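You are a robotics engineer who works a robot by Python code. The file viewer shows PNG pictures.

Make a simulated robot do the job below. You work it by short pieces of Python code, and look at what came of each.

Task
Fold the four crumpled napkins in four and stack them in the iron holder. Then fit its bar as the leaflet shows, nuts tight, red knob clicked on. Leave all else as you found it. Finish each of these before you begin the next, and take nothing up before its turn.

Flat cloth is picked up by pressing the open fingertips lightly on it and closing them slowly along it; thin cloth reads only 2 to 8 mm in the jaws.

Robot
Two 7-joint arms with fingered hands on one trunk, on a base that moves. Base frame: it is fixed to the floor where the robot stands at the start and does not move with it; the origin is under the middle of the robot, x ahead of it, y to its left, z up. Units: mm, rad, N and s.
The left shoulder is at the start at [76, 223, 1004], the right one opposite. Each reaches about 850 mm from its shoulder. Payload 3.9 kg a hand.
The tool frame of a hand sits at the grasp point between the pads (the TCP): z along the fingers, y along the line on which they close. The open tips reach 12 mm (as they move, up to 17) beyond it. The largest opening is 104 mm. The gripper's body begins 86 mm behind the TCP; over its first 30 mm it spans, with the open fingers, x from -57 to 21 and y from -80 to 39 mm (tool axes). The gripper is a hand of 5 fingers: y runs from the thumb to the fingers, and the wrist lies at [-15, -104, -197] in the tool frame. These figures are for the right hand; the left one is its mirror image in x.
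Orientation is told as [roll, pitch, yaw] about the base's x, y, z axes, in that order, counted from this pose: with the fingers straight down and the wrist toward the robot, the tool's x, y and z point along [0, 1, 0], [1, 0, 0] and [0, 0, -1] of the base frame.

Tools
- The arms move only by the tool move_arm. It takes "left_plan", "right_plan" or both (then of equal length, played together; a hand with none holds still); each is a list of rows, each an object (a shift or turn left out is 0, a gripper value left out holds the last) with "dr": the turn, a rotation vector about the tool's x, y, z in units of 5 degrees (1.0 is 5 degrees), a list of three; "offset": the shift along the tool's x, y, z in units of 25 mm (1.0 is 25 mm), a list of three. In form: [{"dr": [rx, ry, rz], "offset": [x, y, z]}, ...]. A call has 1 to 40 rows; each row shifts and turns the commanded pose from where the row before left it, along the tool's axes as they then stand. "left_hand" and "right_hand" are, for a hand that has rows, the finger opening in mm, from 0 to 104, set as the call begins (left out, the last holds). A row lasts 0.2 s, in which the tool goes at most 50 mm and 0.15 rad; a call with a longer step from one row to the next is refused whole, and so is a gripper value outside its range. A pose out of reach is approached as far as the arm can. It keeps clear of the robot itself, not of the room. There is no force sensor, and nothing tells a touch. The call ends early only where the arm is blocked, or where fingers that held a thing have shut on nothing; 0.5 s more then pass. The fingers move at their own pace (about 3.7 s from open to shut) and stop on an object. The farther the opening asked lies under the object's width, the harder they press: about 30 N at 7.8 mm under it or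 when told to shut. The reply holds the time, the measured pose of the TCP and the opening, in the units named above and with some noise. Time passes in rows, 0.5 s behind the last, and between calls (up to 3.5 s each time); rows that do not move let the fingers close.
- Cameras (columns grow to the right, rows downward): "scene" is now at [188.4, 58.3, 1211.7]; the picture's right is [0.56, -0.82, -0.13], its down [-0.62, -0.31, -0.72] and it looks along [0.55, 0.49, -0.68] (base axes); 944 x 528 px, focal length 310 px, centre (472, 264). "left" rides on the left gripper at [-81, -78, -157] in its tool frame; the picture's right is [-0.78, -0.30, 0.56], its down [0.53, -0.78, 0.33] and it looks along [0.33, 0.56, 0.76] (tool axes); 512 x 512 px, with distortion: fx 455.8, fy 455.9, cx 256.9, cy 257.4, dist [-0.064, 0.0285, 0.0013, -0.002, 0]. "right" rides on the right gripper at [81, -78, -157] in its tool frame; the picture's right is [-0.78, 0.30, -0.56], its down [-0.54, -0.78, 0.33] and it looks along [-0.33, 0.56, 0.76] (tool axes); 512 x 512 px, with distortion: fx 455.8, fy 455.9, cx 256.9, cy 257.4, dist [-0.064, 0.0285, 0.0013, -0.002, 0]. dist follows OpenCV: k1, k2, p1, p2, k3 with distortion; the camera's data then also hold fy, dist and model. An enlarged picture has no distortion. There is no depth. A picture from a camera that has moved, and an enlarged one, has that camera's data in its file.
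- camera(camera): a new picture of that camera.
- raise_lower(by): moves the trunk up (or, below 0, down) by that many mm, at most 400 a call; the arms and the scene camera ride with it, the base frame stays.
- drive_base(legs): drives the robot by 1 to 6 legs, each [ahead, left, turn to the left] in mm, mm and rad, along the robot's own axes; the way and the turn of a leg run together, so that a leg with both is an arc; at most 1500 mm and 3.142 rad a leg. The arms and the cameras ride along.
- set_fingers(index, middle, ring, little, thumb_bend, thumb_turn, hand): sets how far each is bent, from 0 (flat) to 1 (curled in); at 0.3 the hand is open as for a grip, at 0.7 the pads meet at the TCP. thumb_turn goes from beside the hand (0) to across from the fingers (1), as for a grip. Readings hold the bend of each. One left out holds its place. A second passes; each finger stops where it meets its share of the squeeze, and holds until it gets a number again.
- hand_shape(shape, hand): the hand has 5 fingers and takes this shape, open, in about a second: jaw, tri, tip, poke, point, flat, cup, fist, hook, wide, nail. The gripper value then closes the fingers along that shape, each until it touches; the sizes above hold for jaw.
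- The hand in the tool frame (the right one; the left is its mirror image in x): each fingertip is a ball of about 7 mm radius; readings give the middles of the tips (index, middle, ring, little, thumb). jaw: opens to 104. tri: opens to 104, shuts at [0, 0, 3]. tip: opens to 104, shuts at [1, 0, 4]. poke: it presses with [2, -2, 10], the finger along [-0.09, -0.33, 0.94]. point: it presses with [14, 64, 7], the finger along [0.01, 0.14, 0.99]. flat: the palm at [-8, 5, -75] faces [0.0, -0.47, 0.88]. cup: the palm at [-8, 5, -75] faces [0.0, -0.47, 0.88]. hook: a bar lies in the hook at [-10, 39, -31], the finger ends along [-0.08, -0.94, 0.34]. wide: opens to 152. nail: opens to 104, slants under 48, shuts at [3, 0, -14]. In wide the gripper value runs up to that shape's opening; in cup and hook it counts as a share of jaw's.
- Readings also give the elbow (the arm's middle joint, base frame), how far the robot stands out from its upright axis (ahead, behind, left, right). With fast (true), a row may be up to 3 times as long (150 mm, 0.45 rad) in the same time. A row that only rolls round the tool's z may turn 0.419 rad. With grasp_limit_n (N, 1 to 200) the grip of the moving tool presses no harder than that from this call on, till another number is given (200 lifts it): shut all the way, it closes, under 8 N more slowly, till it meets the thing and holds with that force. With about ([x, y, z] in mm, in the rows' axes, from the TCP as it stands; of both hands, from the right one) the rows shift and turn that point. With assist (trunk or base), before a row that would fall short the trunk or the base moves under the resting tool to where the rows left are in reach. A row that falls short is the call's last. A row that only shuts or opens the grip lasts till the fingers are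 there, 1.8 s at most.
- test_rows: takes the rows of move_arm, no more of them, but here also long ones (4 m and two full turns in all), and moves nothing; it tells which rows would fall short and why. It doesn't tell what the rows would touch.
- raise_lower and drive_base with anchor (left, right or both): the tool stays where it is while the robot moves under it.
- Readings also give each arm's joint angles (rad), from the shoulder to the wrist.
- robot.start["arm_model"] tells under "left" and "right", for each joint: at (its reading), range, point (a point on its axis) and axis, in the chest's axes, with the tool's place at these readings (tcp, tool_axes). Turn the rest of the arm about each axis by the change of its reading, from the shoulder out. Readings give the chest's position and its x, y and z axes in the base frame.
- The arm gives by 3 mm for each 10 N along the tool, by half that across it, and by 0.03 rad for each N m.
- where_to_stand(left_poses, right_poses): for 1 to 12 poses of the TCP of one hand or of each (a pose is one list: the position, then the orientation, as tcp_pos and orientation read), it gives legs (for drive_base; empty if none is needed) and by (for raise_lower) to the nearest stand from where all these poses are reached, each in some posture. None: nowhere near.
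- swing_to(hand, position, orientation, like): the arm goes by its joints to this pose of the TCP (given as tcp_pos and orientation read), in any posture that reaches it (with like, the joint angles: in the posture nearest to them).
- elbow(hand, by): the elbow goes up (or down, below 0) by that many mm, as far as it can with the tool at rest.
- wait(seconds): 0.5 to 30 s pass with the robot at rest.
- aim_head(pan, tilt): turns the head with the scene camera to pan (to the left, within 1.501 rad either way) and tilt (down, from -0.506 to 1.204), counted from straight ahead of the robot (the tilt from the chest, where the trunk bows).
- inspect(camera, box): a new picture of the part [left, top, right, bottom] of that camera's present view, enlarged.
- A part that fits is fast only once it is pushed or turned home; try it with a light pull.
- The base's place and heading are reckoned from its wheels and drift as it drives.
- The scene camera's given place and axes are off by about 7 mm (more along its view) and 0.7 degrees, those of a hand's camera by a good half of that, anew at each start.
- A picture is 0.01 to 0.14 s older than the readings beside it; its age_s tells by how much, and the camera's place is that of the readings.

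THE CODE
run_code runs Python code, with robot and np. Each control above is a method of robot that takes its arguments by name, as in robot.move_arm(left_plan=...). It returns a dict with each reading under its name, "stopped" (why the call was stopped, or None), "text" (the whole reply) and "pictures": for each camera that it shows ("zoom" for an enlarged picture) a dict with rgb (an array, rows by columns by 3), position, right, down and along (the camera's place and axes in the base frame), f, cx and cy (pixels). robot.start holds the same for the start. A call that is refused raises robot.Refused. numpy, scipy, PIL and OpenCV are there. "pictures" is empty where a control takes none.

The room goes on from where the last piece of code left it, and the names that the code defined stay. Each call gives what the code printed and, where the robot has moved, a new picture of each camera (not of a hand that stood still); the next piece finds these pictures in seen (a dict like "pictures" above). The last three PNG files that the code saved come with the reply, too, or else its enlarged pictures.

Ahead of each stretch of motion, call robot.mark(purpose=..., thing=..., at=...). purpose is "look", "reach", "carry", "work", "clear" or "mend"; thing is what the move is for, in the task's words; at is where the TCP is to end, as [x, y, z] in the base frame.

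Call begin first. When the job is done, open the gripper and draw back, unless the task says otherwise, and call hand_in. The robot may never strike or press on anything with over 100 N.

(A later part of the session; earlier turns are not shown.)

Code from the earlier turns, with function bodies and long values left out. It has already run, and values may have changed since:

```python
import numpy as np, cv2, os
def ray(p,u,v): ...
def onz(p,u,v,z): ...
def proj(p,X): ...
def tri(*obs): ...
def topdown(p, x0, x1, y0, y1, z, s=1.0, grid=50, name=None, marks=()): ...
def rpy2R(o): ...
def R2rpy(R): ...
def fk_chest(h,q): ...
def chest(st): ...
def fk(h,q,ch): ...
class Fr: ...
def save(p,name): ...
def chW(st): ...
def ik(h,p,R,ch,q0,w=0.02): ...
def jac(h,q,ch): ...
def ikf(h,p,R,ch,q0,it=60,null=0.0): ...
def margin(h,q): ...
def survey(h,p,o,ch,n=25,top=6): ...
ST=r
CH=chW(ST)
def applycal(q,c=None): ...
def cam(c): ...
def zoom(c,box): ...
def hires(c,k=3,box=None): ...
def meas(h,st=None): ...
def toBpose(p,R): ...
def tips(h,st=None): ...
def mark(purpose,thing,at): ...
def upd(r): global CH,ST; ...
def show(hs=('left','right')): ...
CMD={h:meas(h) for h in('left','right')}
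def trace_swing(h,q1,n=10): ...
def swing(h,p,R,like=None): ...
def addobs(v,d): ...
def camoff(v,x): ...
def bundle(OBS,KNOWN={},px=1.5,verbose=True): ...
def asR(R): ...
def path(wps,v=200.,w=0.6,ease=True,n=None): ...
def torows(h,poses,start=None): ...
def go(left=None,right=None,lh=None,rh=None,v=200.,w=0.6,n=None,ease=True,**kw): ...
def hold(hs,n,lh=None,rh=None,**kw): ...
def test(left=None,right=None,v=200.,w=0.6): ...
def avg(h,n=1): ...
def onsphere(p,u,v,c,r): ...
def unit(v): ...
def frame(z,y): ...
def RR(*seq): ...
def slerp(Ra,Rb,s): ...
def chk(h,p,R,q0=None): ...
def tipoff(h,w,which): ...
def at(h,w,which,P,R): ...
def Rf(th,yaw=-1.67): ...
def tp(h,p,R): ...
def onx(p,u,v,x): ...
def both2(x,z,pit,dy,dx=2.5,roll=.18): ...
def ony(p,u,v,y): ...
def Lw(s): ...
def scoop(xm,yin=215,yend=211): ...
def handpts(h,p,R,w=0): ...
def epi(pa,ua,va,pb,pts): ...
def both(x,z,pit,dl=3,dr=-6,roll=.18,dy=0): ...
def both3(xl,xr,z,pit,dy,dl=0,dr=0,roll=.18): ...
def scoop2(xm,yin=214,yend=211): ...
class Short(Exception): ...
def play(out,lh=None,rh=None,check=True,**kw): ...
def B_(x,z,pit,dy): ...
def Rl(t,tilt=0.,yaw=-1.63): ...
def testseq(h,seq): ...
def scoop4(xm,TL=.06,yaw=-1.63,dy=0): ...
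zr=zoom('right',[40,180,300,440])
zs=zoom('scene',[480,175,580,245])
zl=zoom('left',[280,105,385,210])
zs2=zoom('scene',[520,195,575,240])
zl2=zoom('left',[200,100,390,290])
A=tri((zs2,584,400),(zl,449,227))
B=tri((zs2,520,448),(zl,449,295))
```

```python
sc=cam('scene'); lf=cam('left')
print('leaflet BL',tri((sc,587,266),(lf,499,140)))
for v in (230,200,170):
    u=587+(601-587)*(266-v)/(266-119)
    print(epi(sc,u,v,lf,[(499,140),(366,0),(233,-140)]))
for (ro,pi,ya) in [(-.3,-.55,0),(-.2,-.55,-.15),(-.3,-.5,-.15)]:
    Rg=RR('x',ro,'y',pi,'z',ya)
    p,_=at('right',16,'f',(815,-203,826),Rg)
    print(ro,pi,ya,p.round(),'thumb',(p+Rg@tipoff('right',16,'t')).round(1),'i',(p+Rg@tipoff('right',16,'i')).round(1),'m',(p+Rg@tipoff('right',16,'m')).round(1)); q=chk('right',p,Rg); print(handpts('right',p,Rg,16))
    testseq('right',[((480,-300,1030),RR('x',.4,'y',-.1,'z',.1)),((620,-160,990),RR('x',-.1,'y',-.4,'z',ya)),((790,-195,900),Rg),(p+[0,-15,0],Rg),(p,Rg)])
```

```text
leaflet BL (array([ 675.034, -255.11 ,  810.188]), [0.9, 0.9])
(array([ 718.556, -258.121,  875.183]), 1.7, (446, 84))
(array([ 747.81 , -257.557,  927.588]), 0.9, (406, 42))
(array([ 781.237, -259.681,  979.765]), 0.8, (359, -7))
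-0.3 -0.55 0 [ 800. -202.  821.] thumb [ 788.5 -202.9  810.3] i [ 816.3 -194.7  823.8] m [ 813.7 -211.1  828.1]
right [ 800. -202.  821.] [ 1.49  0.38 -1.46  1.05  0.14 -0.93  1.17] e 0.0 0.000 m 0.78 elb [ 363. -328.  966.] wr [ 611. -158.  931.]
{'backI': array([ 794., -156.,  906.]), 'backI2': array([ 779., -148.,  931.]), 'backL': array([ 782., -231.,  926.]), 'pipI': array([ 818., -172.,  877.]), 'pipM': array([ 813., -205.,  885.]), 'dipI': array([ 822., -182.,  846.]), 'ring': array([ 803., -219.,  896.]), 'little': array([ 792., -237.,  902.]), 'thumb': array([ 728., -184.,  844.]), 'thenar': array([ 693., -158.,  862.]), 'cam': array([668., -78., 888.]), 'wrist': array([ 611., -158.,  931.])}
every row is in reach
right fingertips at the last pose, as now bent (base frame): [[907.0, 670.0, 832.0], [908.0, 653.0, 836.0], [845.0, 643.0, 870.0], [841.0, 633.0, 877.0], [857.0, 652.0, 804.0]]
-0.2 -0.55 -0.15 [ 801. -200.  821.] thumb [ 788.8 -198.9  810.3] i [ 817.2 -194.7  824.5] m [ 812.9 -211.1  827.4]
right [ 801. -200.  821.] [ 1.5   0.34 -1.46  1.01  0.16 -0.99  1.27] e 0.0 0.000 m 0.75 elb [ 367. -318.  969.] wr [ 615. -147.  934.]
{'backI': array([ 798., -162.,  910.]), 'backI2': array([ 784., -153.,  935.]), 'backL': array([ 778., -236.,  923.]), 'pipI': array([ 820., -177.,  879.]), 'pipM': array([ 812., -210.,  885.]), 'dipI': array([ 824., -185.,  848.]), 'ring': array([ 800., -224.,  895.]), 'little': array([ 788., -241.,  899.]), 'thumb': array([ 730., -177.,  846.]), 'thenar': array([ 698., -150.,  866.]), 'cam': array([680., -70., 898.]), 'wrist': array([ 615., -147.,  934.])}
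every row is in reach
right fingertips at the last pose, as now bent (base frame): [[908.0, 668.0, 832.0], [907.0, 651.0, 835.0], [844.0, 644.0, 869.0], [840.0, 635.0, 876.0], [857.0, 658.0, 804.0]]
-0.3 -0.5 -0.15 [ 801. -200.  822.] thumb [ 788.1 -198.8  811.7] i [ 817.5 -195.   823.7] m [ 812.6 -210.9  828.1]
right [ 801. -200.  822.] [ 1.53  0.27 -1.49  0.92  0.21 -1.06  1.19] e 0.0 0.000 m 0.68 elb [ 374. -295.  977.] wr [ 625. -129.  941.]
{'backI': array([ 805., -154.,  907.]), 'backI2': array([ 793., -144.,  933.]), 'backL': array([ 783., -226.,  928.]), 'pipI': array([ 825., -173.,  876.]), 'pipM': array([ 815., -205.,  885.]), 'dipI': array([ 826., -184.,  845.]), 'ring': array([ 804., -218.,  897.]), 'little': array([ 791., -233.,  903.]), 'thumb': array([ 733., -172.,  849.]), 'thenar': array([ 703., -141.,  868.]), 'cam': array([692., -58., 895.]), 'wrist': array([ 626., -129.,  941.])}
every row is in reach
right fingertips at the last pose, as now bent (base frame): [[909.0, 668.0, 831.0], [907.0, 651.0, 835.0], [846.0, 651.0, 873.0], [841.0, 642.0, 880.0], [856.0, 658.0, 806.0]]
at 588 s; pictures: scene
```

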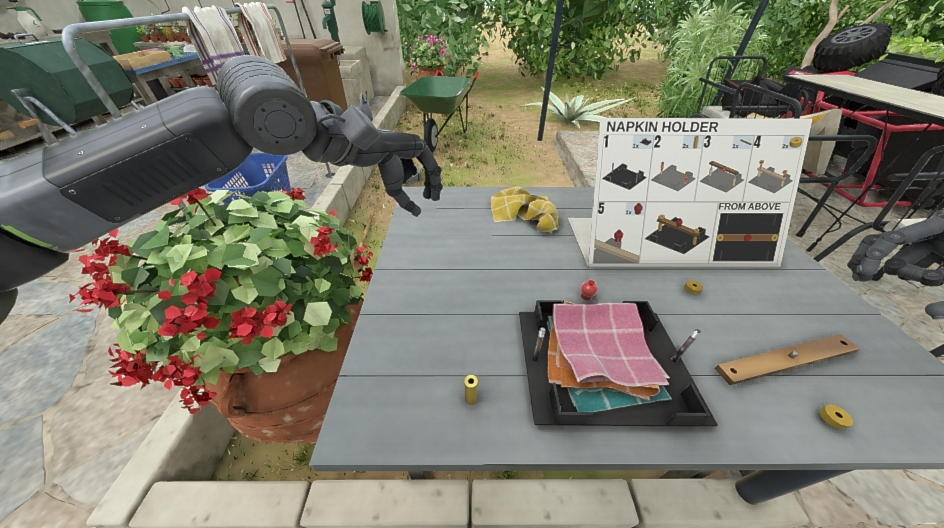

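```python
Rg=RR('x',-.35,'y',-.5,'z',-.15)
pre=at('right',18,'f',(812,-213,868),Rg)
mark('reach','yellow napkin',(801,-200,822))
W=[((470,-330,1030),RR('x',.45,'y',-.15,'z',.1)),((590,-205,1000),RR('x',-.05,'y',-.38,'z',-.1)),((720,-185,935),Rg),pre]
out=path({'right':W},[230,230,200,120],.7)
mn=1e9
for p,R in out['right']:
    hp=handpts('right',p,R,30); hp['tcp']=p
    for k,v in hp.items():
        # distance to the leaflet board (left edge y=-257, leaning back)
        xb=675+(v[2]-810)*.62; d=np.hypot(max(0,v[1]+257),abs(v[0]-xb)*.85)
        if d<mn: mn=d; wk=(k,v)
print(len(out['right']),mn,wk)
play(out,rh=18)
show(['right']); print(tips('right')[[0,1,4]].round(1))
zr=zoom('right',[60,220,340,500]); save(zr,'r.png')
zs=zoom('scene',[490,165,610,250]); save(zs,'z.png')
```

```text
18 26.318176228606717 ('backL', array([ 779., -231.,  970.]))
right p [ 797.4 -205.7  864.7] rpy [-0.347 -0.496 -0.145] err [0.6 3.7 1.1] [0.003 0.004 0.006] w 17.3 q [ 1.88  0.25 -2.1   1.    0.65 -1.01  1.41] elb [ 380. -286. 1077.]
[[ 815.2 -201.9  866.8]
 [ 810.3 -217.   871.1]
 [ 783.7 -204.4  854.4]]
at 592 s; pictures: scene, right, r.png, z.png
```

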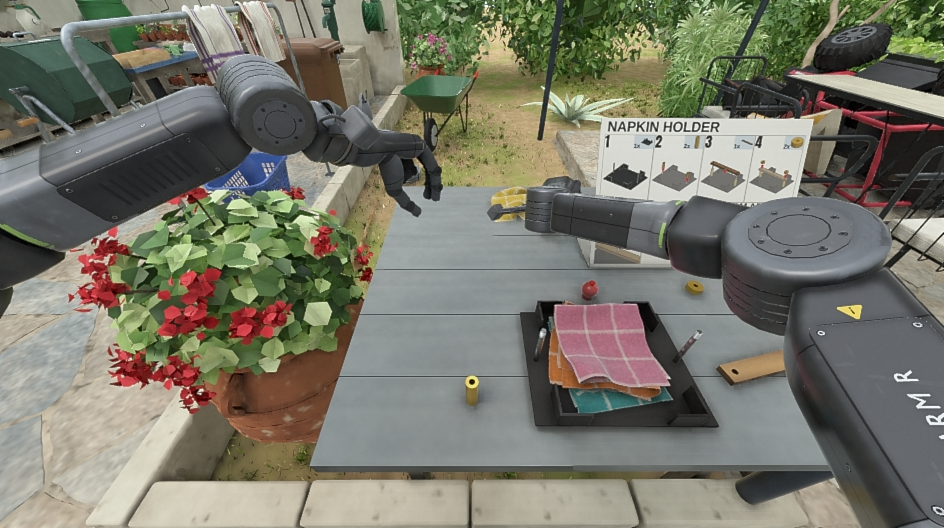

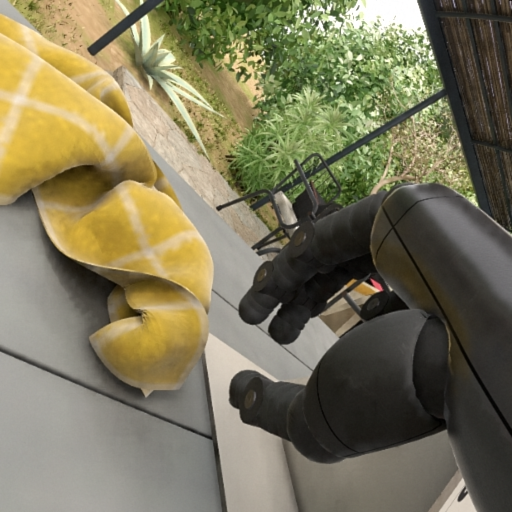

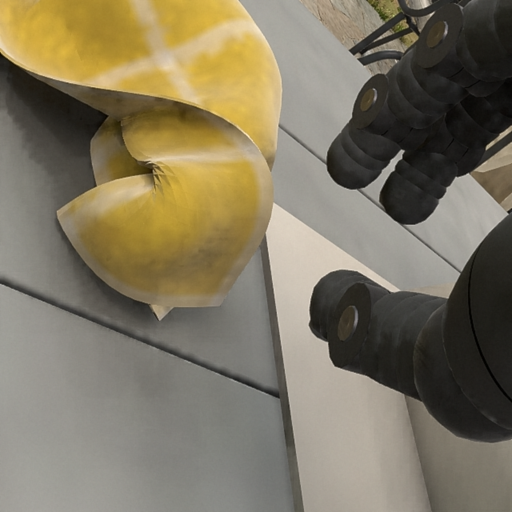

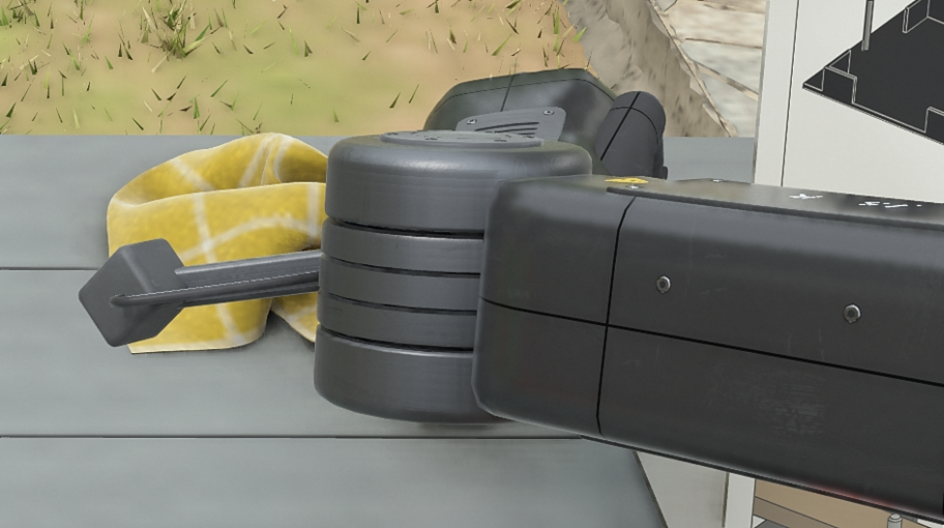

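```python
print('corner',tri((zs2,584,400),(zl,449,227),(zr,220,305)))
print('lower',tri((zs2,520,448),(zl,449,295),(zr,160,320)))
print('LL',tri((zs2,346,404),(zl,320,389),(zr,57,212)))
print('stripe',tri((zs2,468,222),(zl,286,197),(zr,256,157)))
for (u,v) in [(232,285),(250,258),(265,230),(273,200),(268,165),(245,133),(215,112)]:
    print((u,v),epi(zr,u,v,zs2,[(584,400),(570,360),(555,315),(540,275),(520,240),(495,220),(465,210),(430,207),(390,215),(340,240),(290,275),(240,298)]))
zl3=zoom('left',[270,90,410,230]); save(zl3,'l.png')
upd(robot.wait(seconds=.5)) if False else None
```

```text
corner (array([ 804.837, -215.127,  814.728]), [0.8, 0.8, 0.4])
lower (array([ 800.359, -202.437,  805.25 ]), [0.6, 0.7, 0.4])
LL (array([ 817.986, -168.744,  803.555]), [0.5, 0.7, 0.5])
stripe (array([ 819.727, -187.687,  848.909]), [0.9, 1.2, 0.6])
(232, 285) (array([ 805.469, -211.026,  822.408]), 0.0, (571, 364))
(250, 258) (array([ 807.229, -206.714,  831.71 ]), 0.0, (557, 322))
(265, 230) (array([ 809.834, -202.86 ,  839.561]), 0.0, (543, 283))
(273, 200) (array([ 776.058, -153.577,  872.964]), 0.0, (352, 234))
(268, 165) (array([ 818.076, -191.44 ,  849.961]), 0.0, (489, 218))
(245, 133) (array([ 819.524, -179.587,  851.923]), 0.3, (432, 207))
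(215, 112) (array([ 838.068, -185.746,  839.808]), 0.1, (437, 208))
at 592 s; pictures: l.png
```

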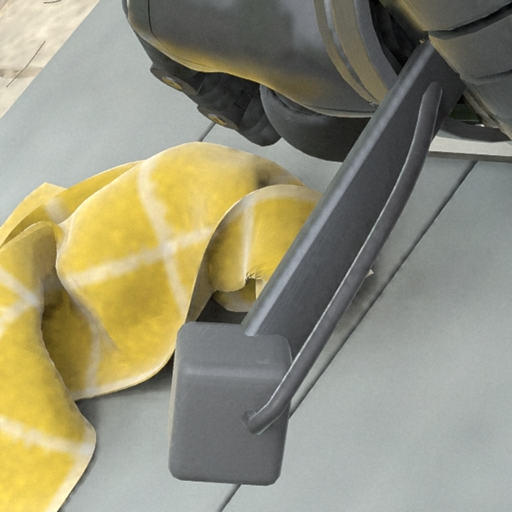

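```python
Rg=RR('x',-.32,'y',-.43,'z',-.15)
go(right=[at('right',17,'i',(817,-211,845),Rg),at('right',17,'i',(816,-209,826),Rg),at('right',17,'i',(815,-199,823),Rg)],v=50)
show(['right']); print(tips('right')[[0,1,4]].round(1))
zr=zoom('right',[130,240,350,460]); save(zr,'r.png')
```

```text
right p [ 798.4 -199.5  823.2] rpy [-0.318 -0.431 -0.149] err [0.8 4.  0.8] [ 0.002 -0.001  0.002] w 17.3 q [ 1.81  0.21 -2.11  0.91  0.7  -0.95  1.39] elb [ 383. -275. 1056.]
[[ 816.2 -195.6  824.4]
 [ 811.7 -210.8  828.4]
 [ 784.1 -198.   813.8]]
at 594 s; pictures: scene, right, r.png
```

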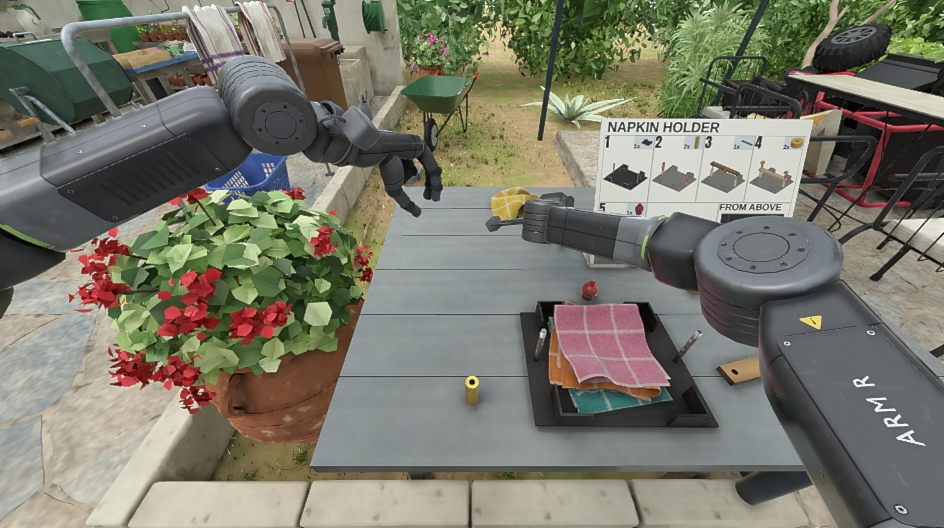

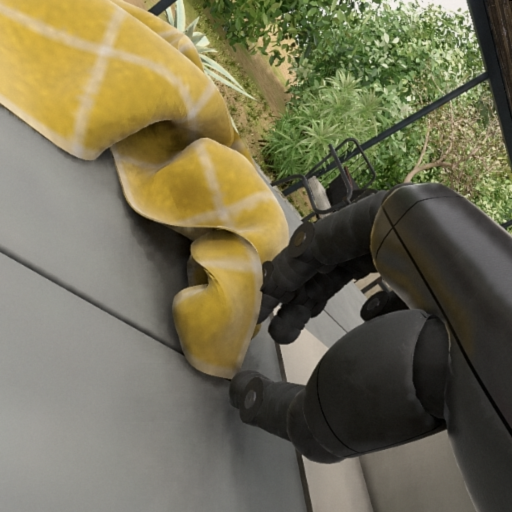

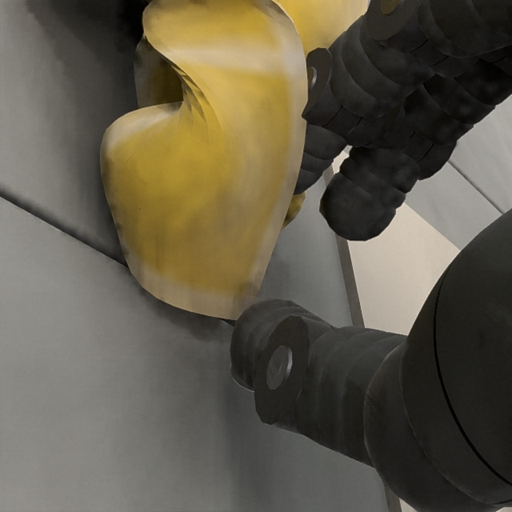

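```python
zl3=zoom('left',[270,90,430,250]); save(zl3,'l.png')
zr=zoom('right',[170,290,310,430]); save(zr,'r.png')
p,R=meas('right')
for k,v in zip('imt',tips('right')[[0,1,4]]): print(k,proj(zr,v),proj(zl3,v))
print('corner prev',proj(zr,(805,-215,815)),'lower prev',proj(zr,(800.4,-202.4,805)))
```

```text
i [297.283  71.588] [267.046 210.807]
m [396.217 140.807] [295.387 174.78 ]
t [266.989 354.131] [351.483 236.9  ]
corner prev [332.379 241.77 ] lower prev [213.038 268.229]
at 594 s; pictures: l.png, r.png
```

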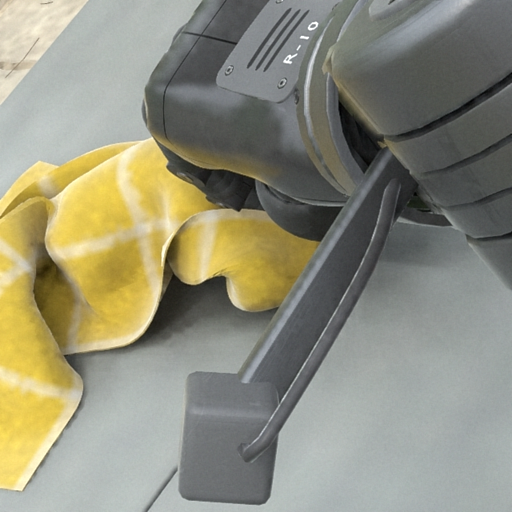

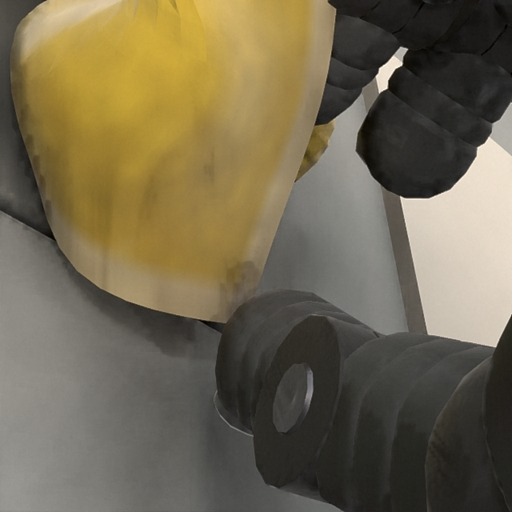

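```python
zr2=zoom('right',[140,200,340,400]); save(zr2,'r.png')
for (u,v) in [(235,322),(160,312),(100,285),(60,245),(30,150),(12,60)]:
    print((u,v),[onz(zr,u,v,z).round(0) for z in (803,808,815,822)])
print('left view lowest',[onz(zl3,245,311,z).round(0) for z in (803,808,815)])
print('tuck',tri((zl3,226,277),(zr2,175,195)))
print('stripe',tri((zl3,212,213),(zr2,305,170)))
for (u,v) in [(262,275),(290,195),(315,120),(332,40)]:
    print((u,v),epi(zr,u,v,zl3,[(212,211),(262,211),(268,222),(290,235),(320,241),(350,250)]))
```

```text
(235, 322) [array([ 797., -209.,  803.]), array([ 792., -201.,  808.]), array([ 785., -190.,  815.]), array([ 778., -179.,  822.])]
(160, 312) [array([ 792., -193.,  803.]), array([ 787., -186.,  808.]), array([ 781., -177.,  815.]), array([ 774., -167.,  822.])]
(100, 285) [array([ 791., -183.,  803.]), array([ 786., -176.,  808.]), array([ 780., -167.,  815.]), array([ 773., -158.,  822.])]
(60, 245) [array([ 793., -176.,  803.]), array([ 789., -170.,  808.]), array([ 782., -161.,  815.]), array([ 775., -152.,  822.])]
(30, 150) [array([ 803., -171.,  803.]), array([ 798., -165.,  808.]), array([ 791., -157.,  815.]), array([ 783., -149.,  822.])]
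(12, 60) [array([ 814., -168.,  803.]), array([ 808., -163.,  808.]), array([ 800., -154.,  815.]), array([ 792., -146.,  822.])]
left view lowest [array([ 815., -165.,  803.]), array([ 810., -161.,  808.]), array([ 803., -156.,  815.])]
tuck (array([ 808.908, -159.166,  828.272]), [0.7, 0.7])
stripe (array([ 819.511, -176.403,  841.548]), [0.8, 0.8])
(262, 275) (array([ 787.356, -188.194,  820.429]), 0.1, (323, 242))
(290, 195) (array([ 790.617, -182.061,  828.642]), 0.0, (299, 237))
(315, 120) (array([ 796.887, -180.438,  833.907]), 0.1, (277, 227))
(332, 40) (array([ 809.976, -185.521,  834.944]), 0.2, (254, 211))
at 594 s; pictures: r.png
```

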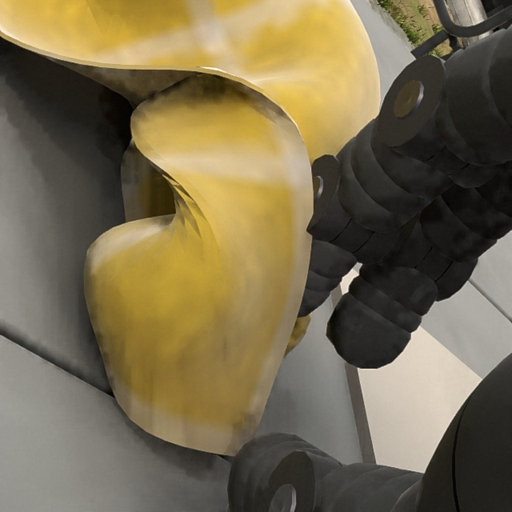

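```python
Rg=RR('x',-.16,'y',-.36,'z',-.45)
T=at('right',17,'i',(810.5,-193,821),Rg)
print(handpts('right',*T,17))
go(right=[T],v=40,w=.45)
show(['right']); print(tips('right')[[0,1,4]].round(1))
zr=zoom('right',[130,240,350,460]); save(zr,'r.png')
zl3=zoom('left',[270,90,430,250]); save(zl3,'l.png')
```

```text
{'backI': array([ 814., -166.,  910.]), 'backI2': array([ 807., -157.,  938.]), 'backL': array([ 777., -233.,  922.]), 'pipI': array([ 827., -183.,  875.]), 'pipM': array([ 810., -212.,  880.]), 'dipI': array([ 823., -188.,  843.]), 'ring': array([ 797., -224.,  891.]), 'little': array([ 781., -237.,  896.]), 'thumb': array([ 736., -155.,  858.]), 'thenar': array([ 716., -122.,  886.]), 'cam': array([727., -45., 926.]), 'wrist': array([ 650., -106.,  968.])}
right p [ 793.8 -188.9  821.3] rpy [-0.152 -0.356 -0.449] err [1.3 4.3 0.9] [0.008 0.    0.004] w 17.3 q [ 1.77  0.12 -2.    0.72  0.84 -1.08  1.42] elb [ 387. -243. 1044.]
[[ 812.1 -189.4  822.3]
 [ 804.2 -203.7  824. ]
 [ 780.2 -182.6  812.9]]
at 596 s; pictures: scene, right, r.png, l.png
```

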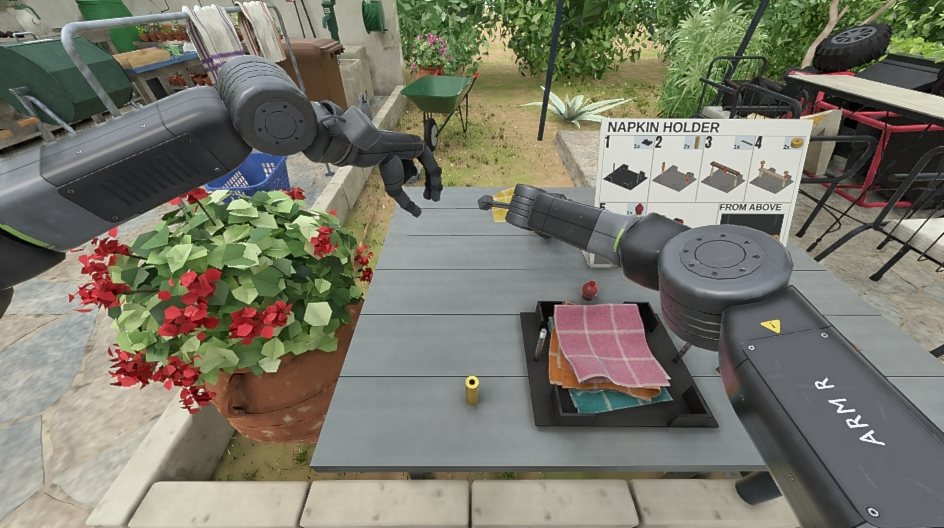

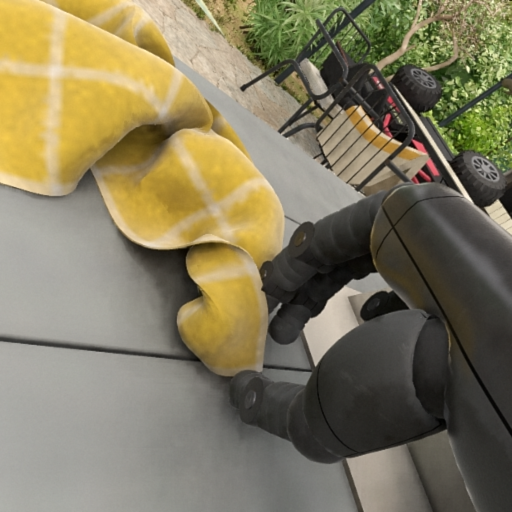

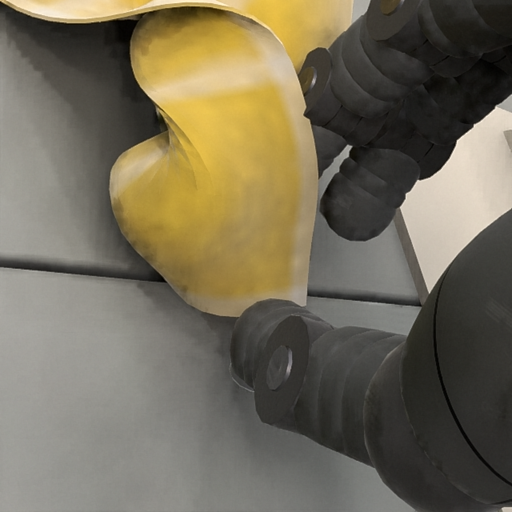

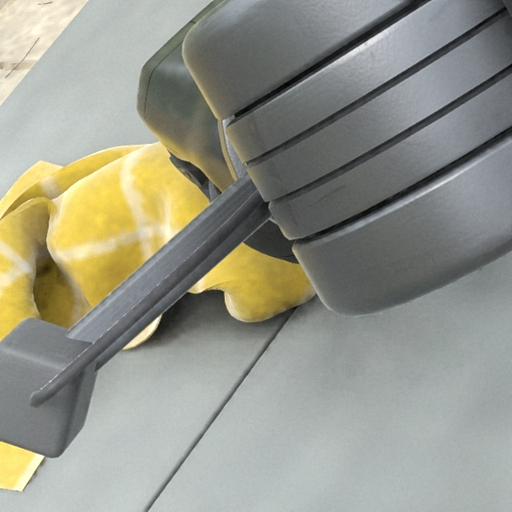

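```python
p0,R_=CMD['right']; ax=R_[:,1]
rows=[(p0-ax*s+np.array([0,1.0,0]),R_) for s in (1.2,2.4,3.5,3.5)]
play({'right':rows},rh=0,grasp_limit_n=12)
if ST['right_width']>6: hold(['right'],1)
show(['right']); print(tips('right')[[0,1,4]].round(1))
zr=zoom('right',[130,240,350,460]); save(zr,'r.png')
```

```text
right p [ 790.9 -187.   820.4] rpy [-0.154 -0.356 -0.449] err [1.4 3.7 1.2] [0.007 0.001 0.003] w 0.0 q [ 1.77  0.12 -2.    0.75  0.83 -1.09  1.43] elb [ 388. -245. 1045.]
[[ 798.7 -182.1  816.5]
 [ 790.3 -197.5  818. ]
 [ 786.7 -186.1  815.4]]
at 597 s; pictures: scene, right, r.png
```

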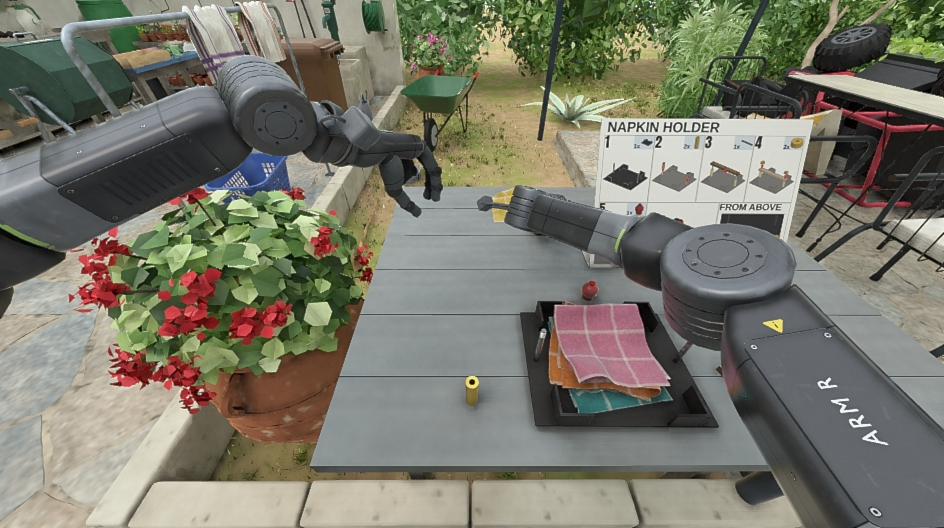

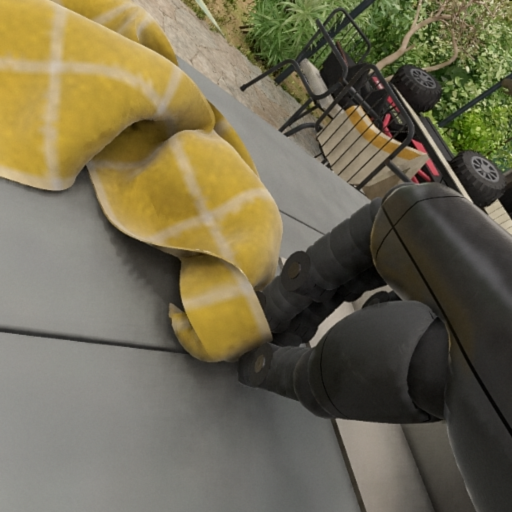

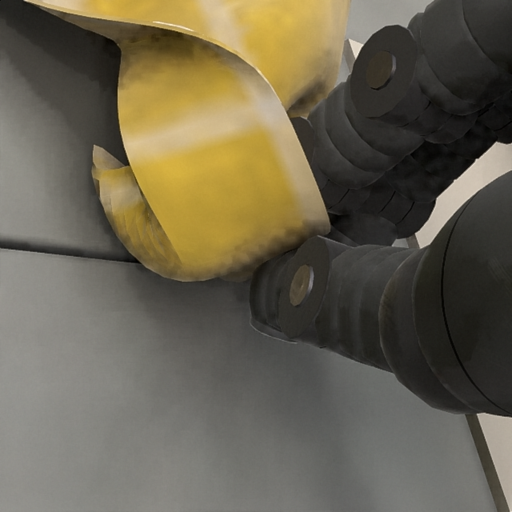

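```python
RvL=RR('x',-1.3,'z',.15); RhR=RR('x',.6,'y',-.3)
mark('work','yellow napkin',(560,-20,1245))
go(right=[((788,-180,880),Rg)],v=120)
print(ST['right_width'])
save(zoom('right',[30,140,400,510]),'r.png')
Wr=[((750,-140,990),RR('x',0,'y',-.4,'z',-.3)),((660,-70,1150),RR('x',.3,'y',-.38,'z',-.12)),((560,-20,1250),RhR)]
Wl=[((570,150,1020),slerp(CMD['left'][1],RvL,.4)),((535,210,1030),slerp(CMD['left'][1],RvL,.8)),((520,215,1030),RvL)]
test(left=Wl,right=Wr)
```

```text
0.0
14 rows: every row is in reach
left fingertips at the last pose, as now bent (base frame): [[549.0, 1013.0, 1038.0], [548.0, 1019.0, 1021.0], [503.0, 1068.0, 1021.0], [499.0, 1077.0, 1011.0], [512.0, 1005.0, 1029.0]]
right fingertips at the last pose, as now bent (base frame): [[611.0, 801.0, 1254.0], [617.0, 787.0, 1245.0], [606.0, 730.0, 1288.0], [608.0, 718.0, 1285.0], [608.0, 791.0, 1248.0]]
at 599 s; pictures: scene, right, r.png
```

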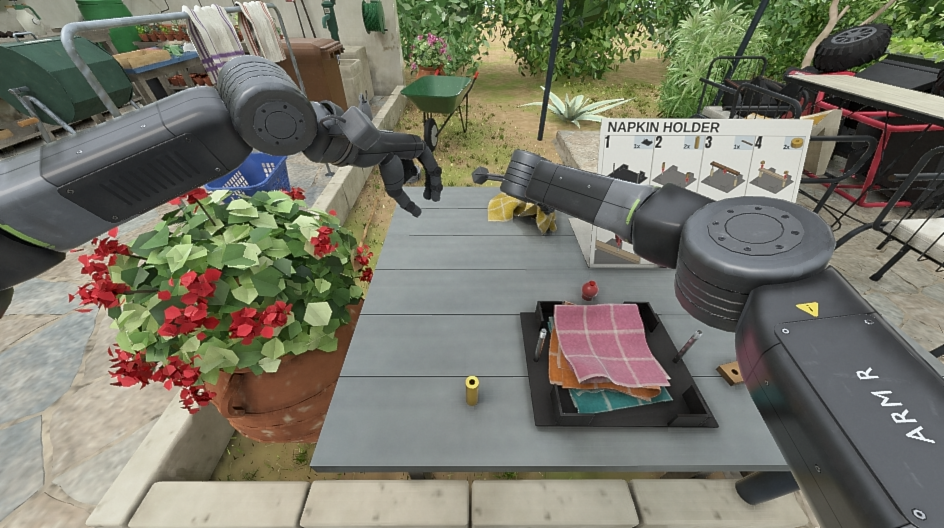

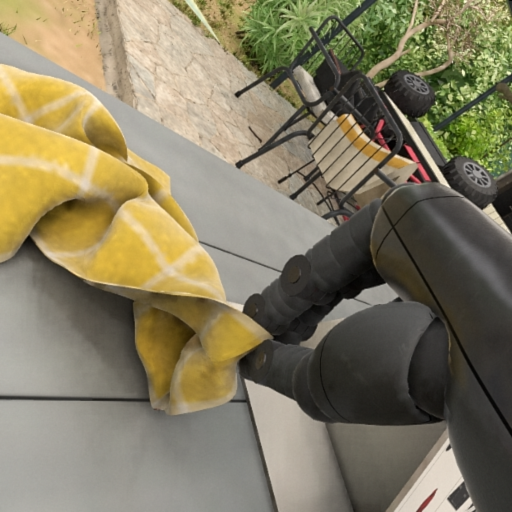

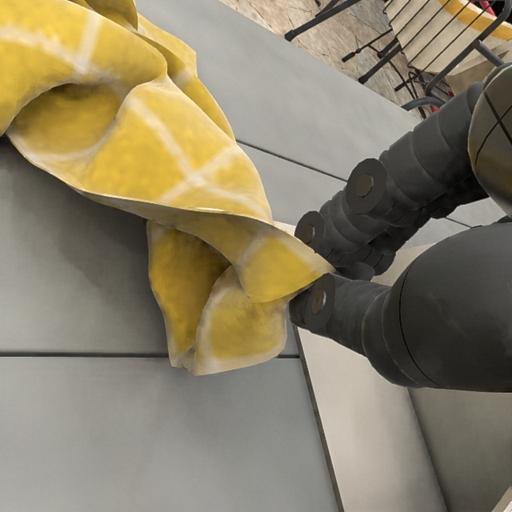

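```python
go(left=Wl,right=Wr,v=170,w=.55,lh=30)
show()
zs=zoom('scene',[380,20,600,330]); save(zs,'z.png')
```

```text
left p [ 520.   215.9 1030.3] rpy [-1.3    0.002  0.148] err [-0.   0.9  0.3] [-0.     0.002 -0.002] w 29.5 q [ 1.55  1.42 -1.27  2.03  2.04 -0.36  0.95] elb [ 128.  545. 1037.]
right p [ 560.4  -19.2 1251.7] rpy [ 0.604 -0.297  0.   ] err [0.4 0.8 1.7] [0.004 0.003 0.001] w 0.0 q [ 2.36  0.55 -1.37  1.51  1.51 -1.15  1.26] elb [ 295. -376. 1213.]
at 603 s; pictures: scene, right, left, z.png
```

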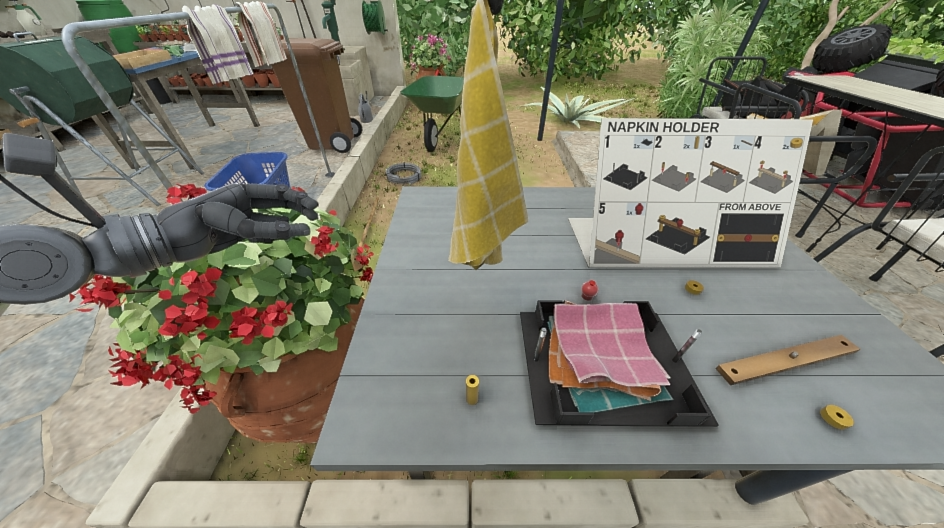

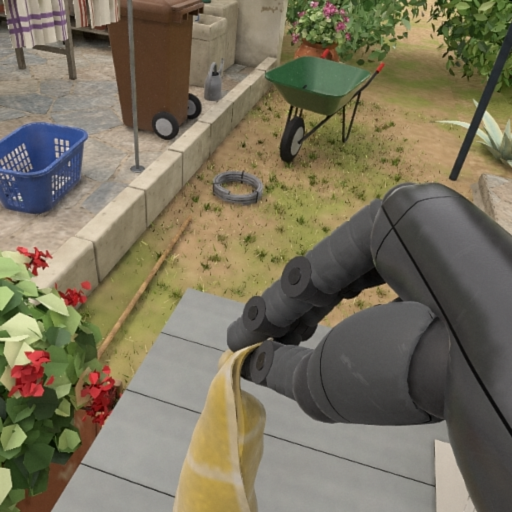

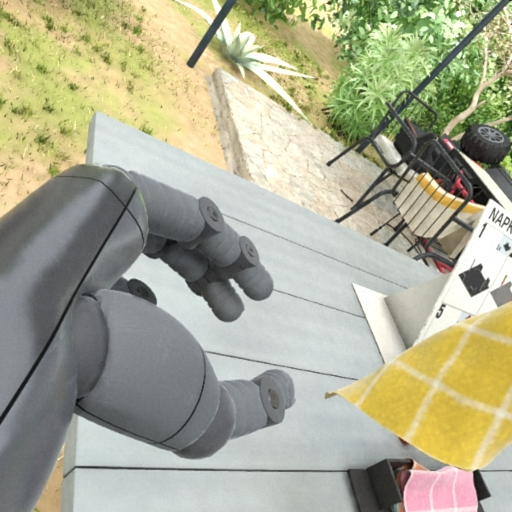

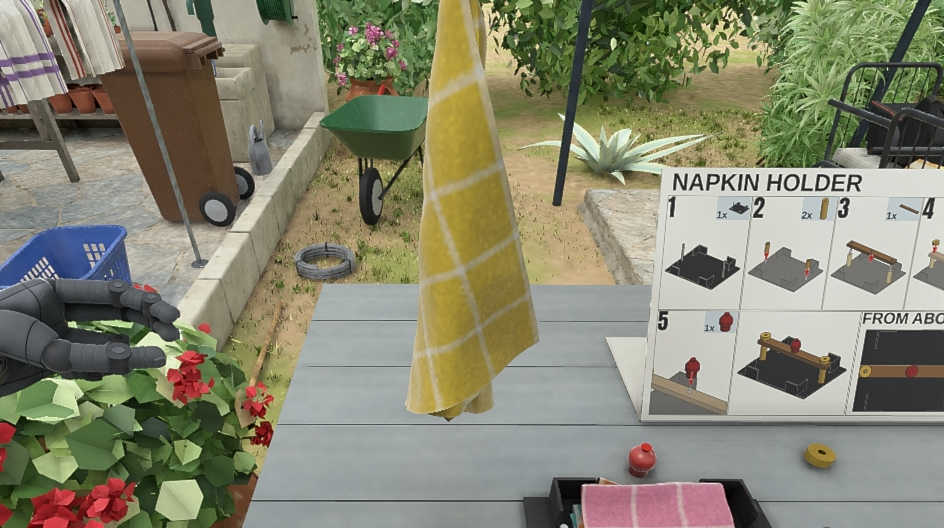

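```python
zs=zoom('scene',[430,170,560,280]); save(zs,'z.png')
zr=zoom('right',[140,312,340,512]); save(zr,'r.png')
zt=zoom('scene',[440,0,540,90]); save(zt,'t.png')
print(tips('right')[[0,1,4]].round(1))
```

```text
[[ 560.4   -8.1 1255.1]
 [ 565.2  -23.5 1244.1]
 [ 556.8  -18.5 1247.2]]
at 607 s; pictures: z.png, r.png, t.png
```

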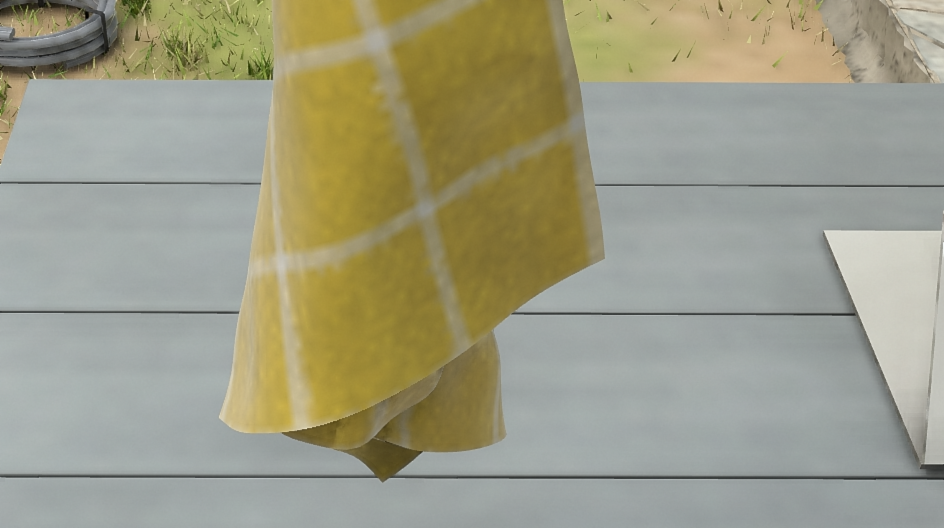

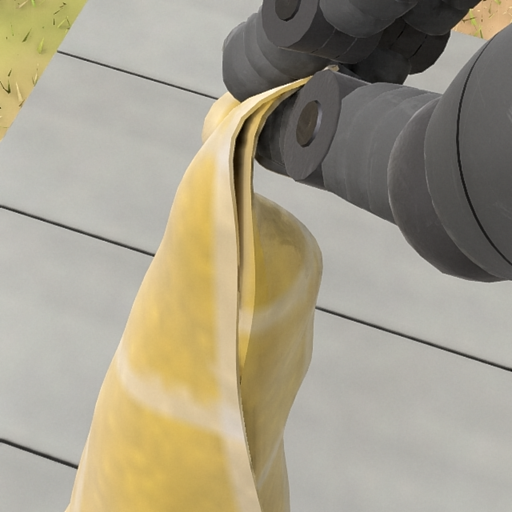

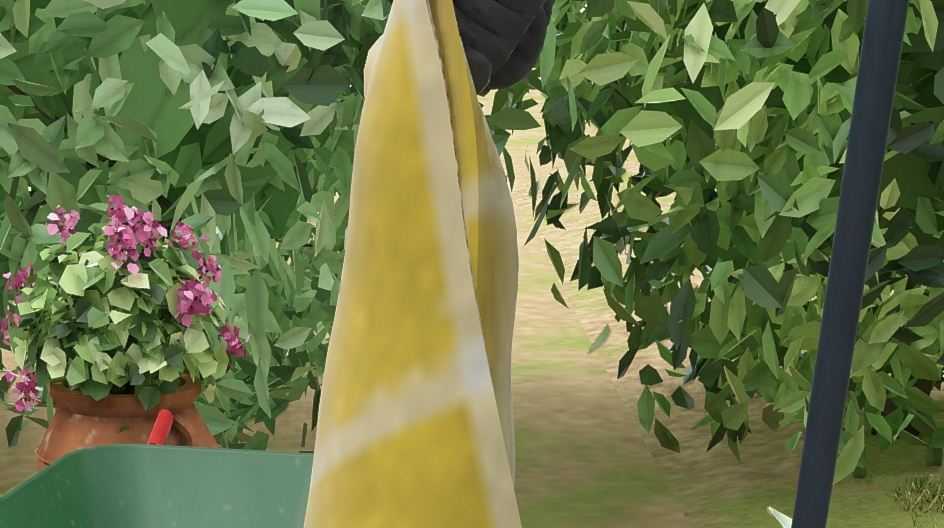

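```python
zl=zoom('left',[312,300,512,500]); save(zl,'l.png')
P=np.array([558,-12,1248.])
print('B',onsphere(zs,605,259,P,283))
q0=np.array(ST['right_joint angles'])
for tgt in [(-1.57,.6,-.3),(-1.57,.9,-.1),(-1.57,1.2,0),(-2.0,1.2,0),(-2.0,.9,-.1),(3.0,.3,0),(3.0,0,0),(2.6,.3,0)]:
  for pos in [(560,-120,1230),(480,-120,1230),(420,-60,1230)]:
    q=q0.copy(); ok=True; mm=9
    for s in np.linspace(0,1,9)[1:]:
        R=RR('x',.6+(tgt[1]-.6)*s,'y',-.3+(tgt[2]+.3)*s,'z',tgt[0]*s); p=CMD['right'][0]*(1-s)+np.array(pos)*s
        q,e,er,pts=ikf('right',p,R,CH,q,null=.3); mm=min(mm,margin('right',q))
        if e>2 or er>.02: ok=False
    print(tgt,pos,ok,round(mm,2),q.round(2),pts[3].round(),pts[5].round())
```

```text
B [array([ 281.766,  -24.077, 1187.686]), array([589.597, -84.554, 976.29 ])]
(-1.57, 0.6, -0.3) (560, -120, 1230) True 0.0 [ 2.69  0.04 -2.02  1.2   1.48 -2.01  2.35] [ 260. -217. 1304.] [ 436.   25. 1347.]
(-1.57, 0.6, -0.3) (480, -120, 1230) True 0.0 [ 2.91  0.08 -2.06  1.49  1.72 -2.01  2.51] [ 199. -234. 1341.] [ 356.   25. 1347.]
(-1.57, 0.6, -0.3) (420, -60, 1230) False 0.0 [ 2.97 -0.06 -2.01  1.48  1.92 -2.01  2.61] [ 181. -187. 1347.] [ 312.   85. 1333.]
(-1.57, 0.9, -0.1) (560, -120, 1230) True 0.05 [ 2.65  0.22 -1.85  1.48  1.33 -1.95  2.73] [ 265. -276. 1295.] [ 396.   -5. 1330.]
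(-1.57, 0.9, -0.1) (480, -120, 1230) True 0.02 [ 2.84  0.26 -1.87  1.72  1.55 -1.99  2.89] [ 214. -291. 1326.] [ 316.   -5. 1330.]
(-1.57, 0.9, -0.1) (420, -60, 1230) True 0.0 [ 2.97  0.1  -1.84  1.71  1.78 -2.01  3.  ] [ 178. -237. 1350.] [ 256.   55. 1330.]
(-1.57, 1.2, 0) (560, -120, 1230) False 0.0 [ 2.52  0.32 -1.7   1.7   1.05 -2.01  3.  ] [ 290. -307. 1263.] [ 371.  -16. 1287.]
(-1.57, 1.2, 0) (480, -120, 1230) False 0.0 [ 2.72  0.34 -1.74  1.93  1.31 -2.01  3.  ] [ 241. -315. 1302.] [ 289.  -16. 1286.]
(-1.57, 1.2, 0) (420, -60, 1230) False 0.0 [ 2.97  0.13 -1.84  1.91  1.66 -1.93  3.  ] [ 178. -248. 1349.] [ 236.   42. 1282.]
(-2.0, 1.2, 0) (560, -120, 1230) False 0.0 [ 2.7  -0.04 -2.12  1.32  1.46 -2.01  3.  ] [ 258. -195. 1304.] [ 430.   54. 1287.]
(-2.0, 1.2, 0) (480, -120, 1230) False 0.0 [ 2.97 -0.11 -2.3   1.61  1.87 -1.85  3.  ] [ 184. -173. 1343.] [ 369.   52. 1258.]
(-2.0, 1.2, 0) (420, -60, 1230) False 0.0 [ 2.97 -0.22 -2.17  1.62  2.06 -1.93  3.  ] [ 180. -136. 1337.] [ 323.  109. 1233.]
(-2.0, 0.9, -0.1) (560, -120, 1230) False 0.0 [ 2.73 -0.13 -2.25  1.07  1.69 -2.01  2.83] [ 250. -166. 1305.] [ 459.   53. 1330.]
(-2.0, 0.9, -0.1) (480, -120, 1230) True 0.0 [ 2.96 -0.08 -2.25  1.39  1.91 -2.01  2.99] [ 186. -181. 1344.] [ 379.   53. 1330.]
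(-2.0, 0.9, -0.1) (420, -60, 1230) False 0.0 [ 2.97 -0.21 -2.18  1.39  2.11 -2.01  3.  ] [ 180. -138. 1337.] [ 346.  113. 1298.]
(3.0, 0.3, 0) (560, -120, 1230) False 0.03 [ 2.4   0.05 -1.37  0.43  2.06 -1.97 -2.05] [ 319. -222. 1246.] [ 535. -131. 1438.]
(3.0, 0.3, 0) (480, -120, 1230) False 0.0 [ 2.47 -0.15 -1.46  0.03  2.22 -2.01 -2.12] [ 298. -154. 1259.] [ 524. -117. 1458.]
(3.0, 0.3, 0) (420, -60, 1230) False 0.0 [ 2.43 -0.07 -1.29  0.43  2.39 -1.99 -1.64] [ 310. -181. 1252.] [ 505.  -56. 1448.]
(3.0, 0, 0) (560, -120, 1230) False 0.04 [ 2.36  0.12 -1.26  0.43  2.13 -1.96 -2.08] [ 325. -245. 1236.] [ 547. -177. 1431.]
(3.0, 0, 0) (480, -120, 1230) False 0.0 [ 2.41  0.11 -1.34  0.43  2.3  -1.99 -1.99] [ 316. -240. 1249.] [ 531. -165. 1449.]
(3.0, 0, 0) (420, -60, 1230) False 0.0 [ 2.43 -0.06 -1.22  0.43  2.35 -2.01 -1.82] [ 309. -186. 1254.] [ 501.  -68. 1457.]
(2.6, 0.3, 0) (560, -120, 1230) False 0.0 [ 2.37 -0.06 -1.21  0.03  2.09 -2.01 -1.69] [ 320. -185. 1241.] [ 567. -175. 1416.]
(2.6, 0.3, 0) (480, -120, 1230) False 0.0 [ 2.35  0.1  -1.23  0.43  2.29 -1.97 -1.4 ] [ 327. -236. 1234.] [ 547. -162. 1429.]
(2.6, 0.3, 0) (420, -60, 1230) False 0.0 [ 2.35 -0.03 -1.18  0.49  2.39 -2.01 -1.23] [ 325. -196. 1236.] [ 522.  -74. 1431.]
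at 607 s; pictures: l.png
```

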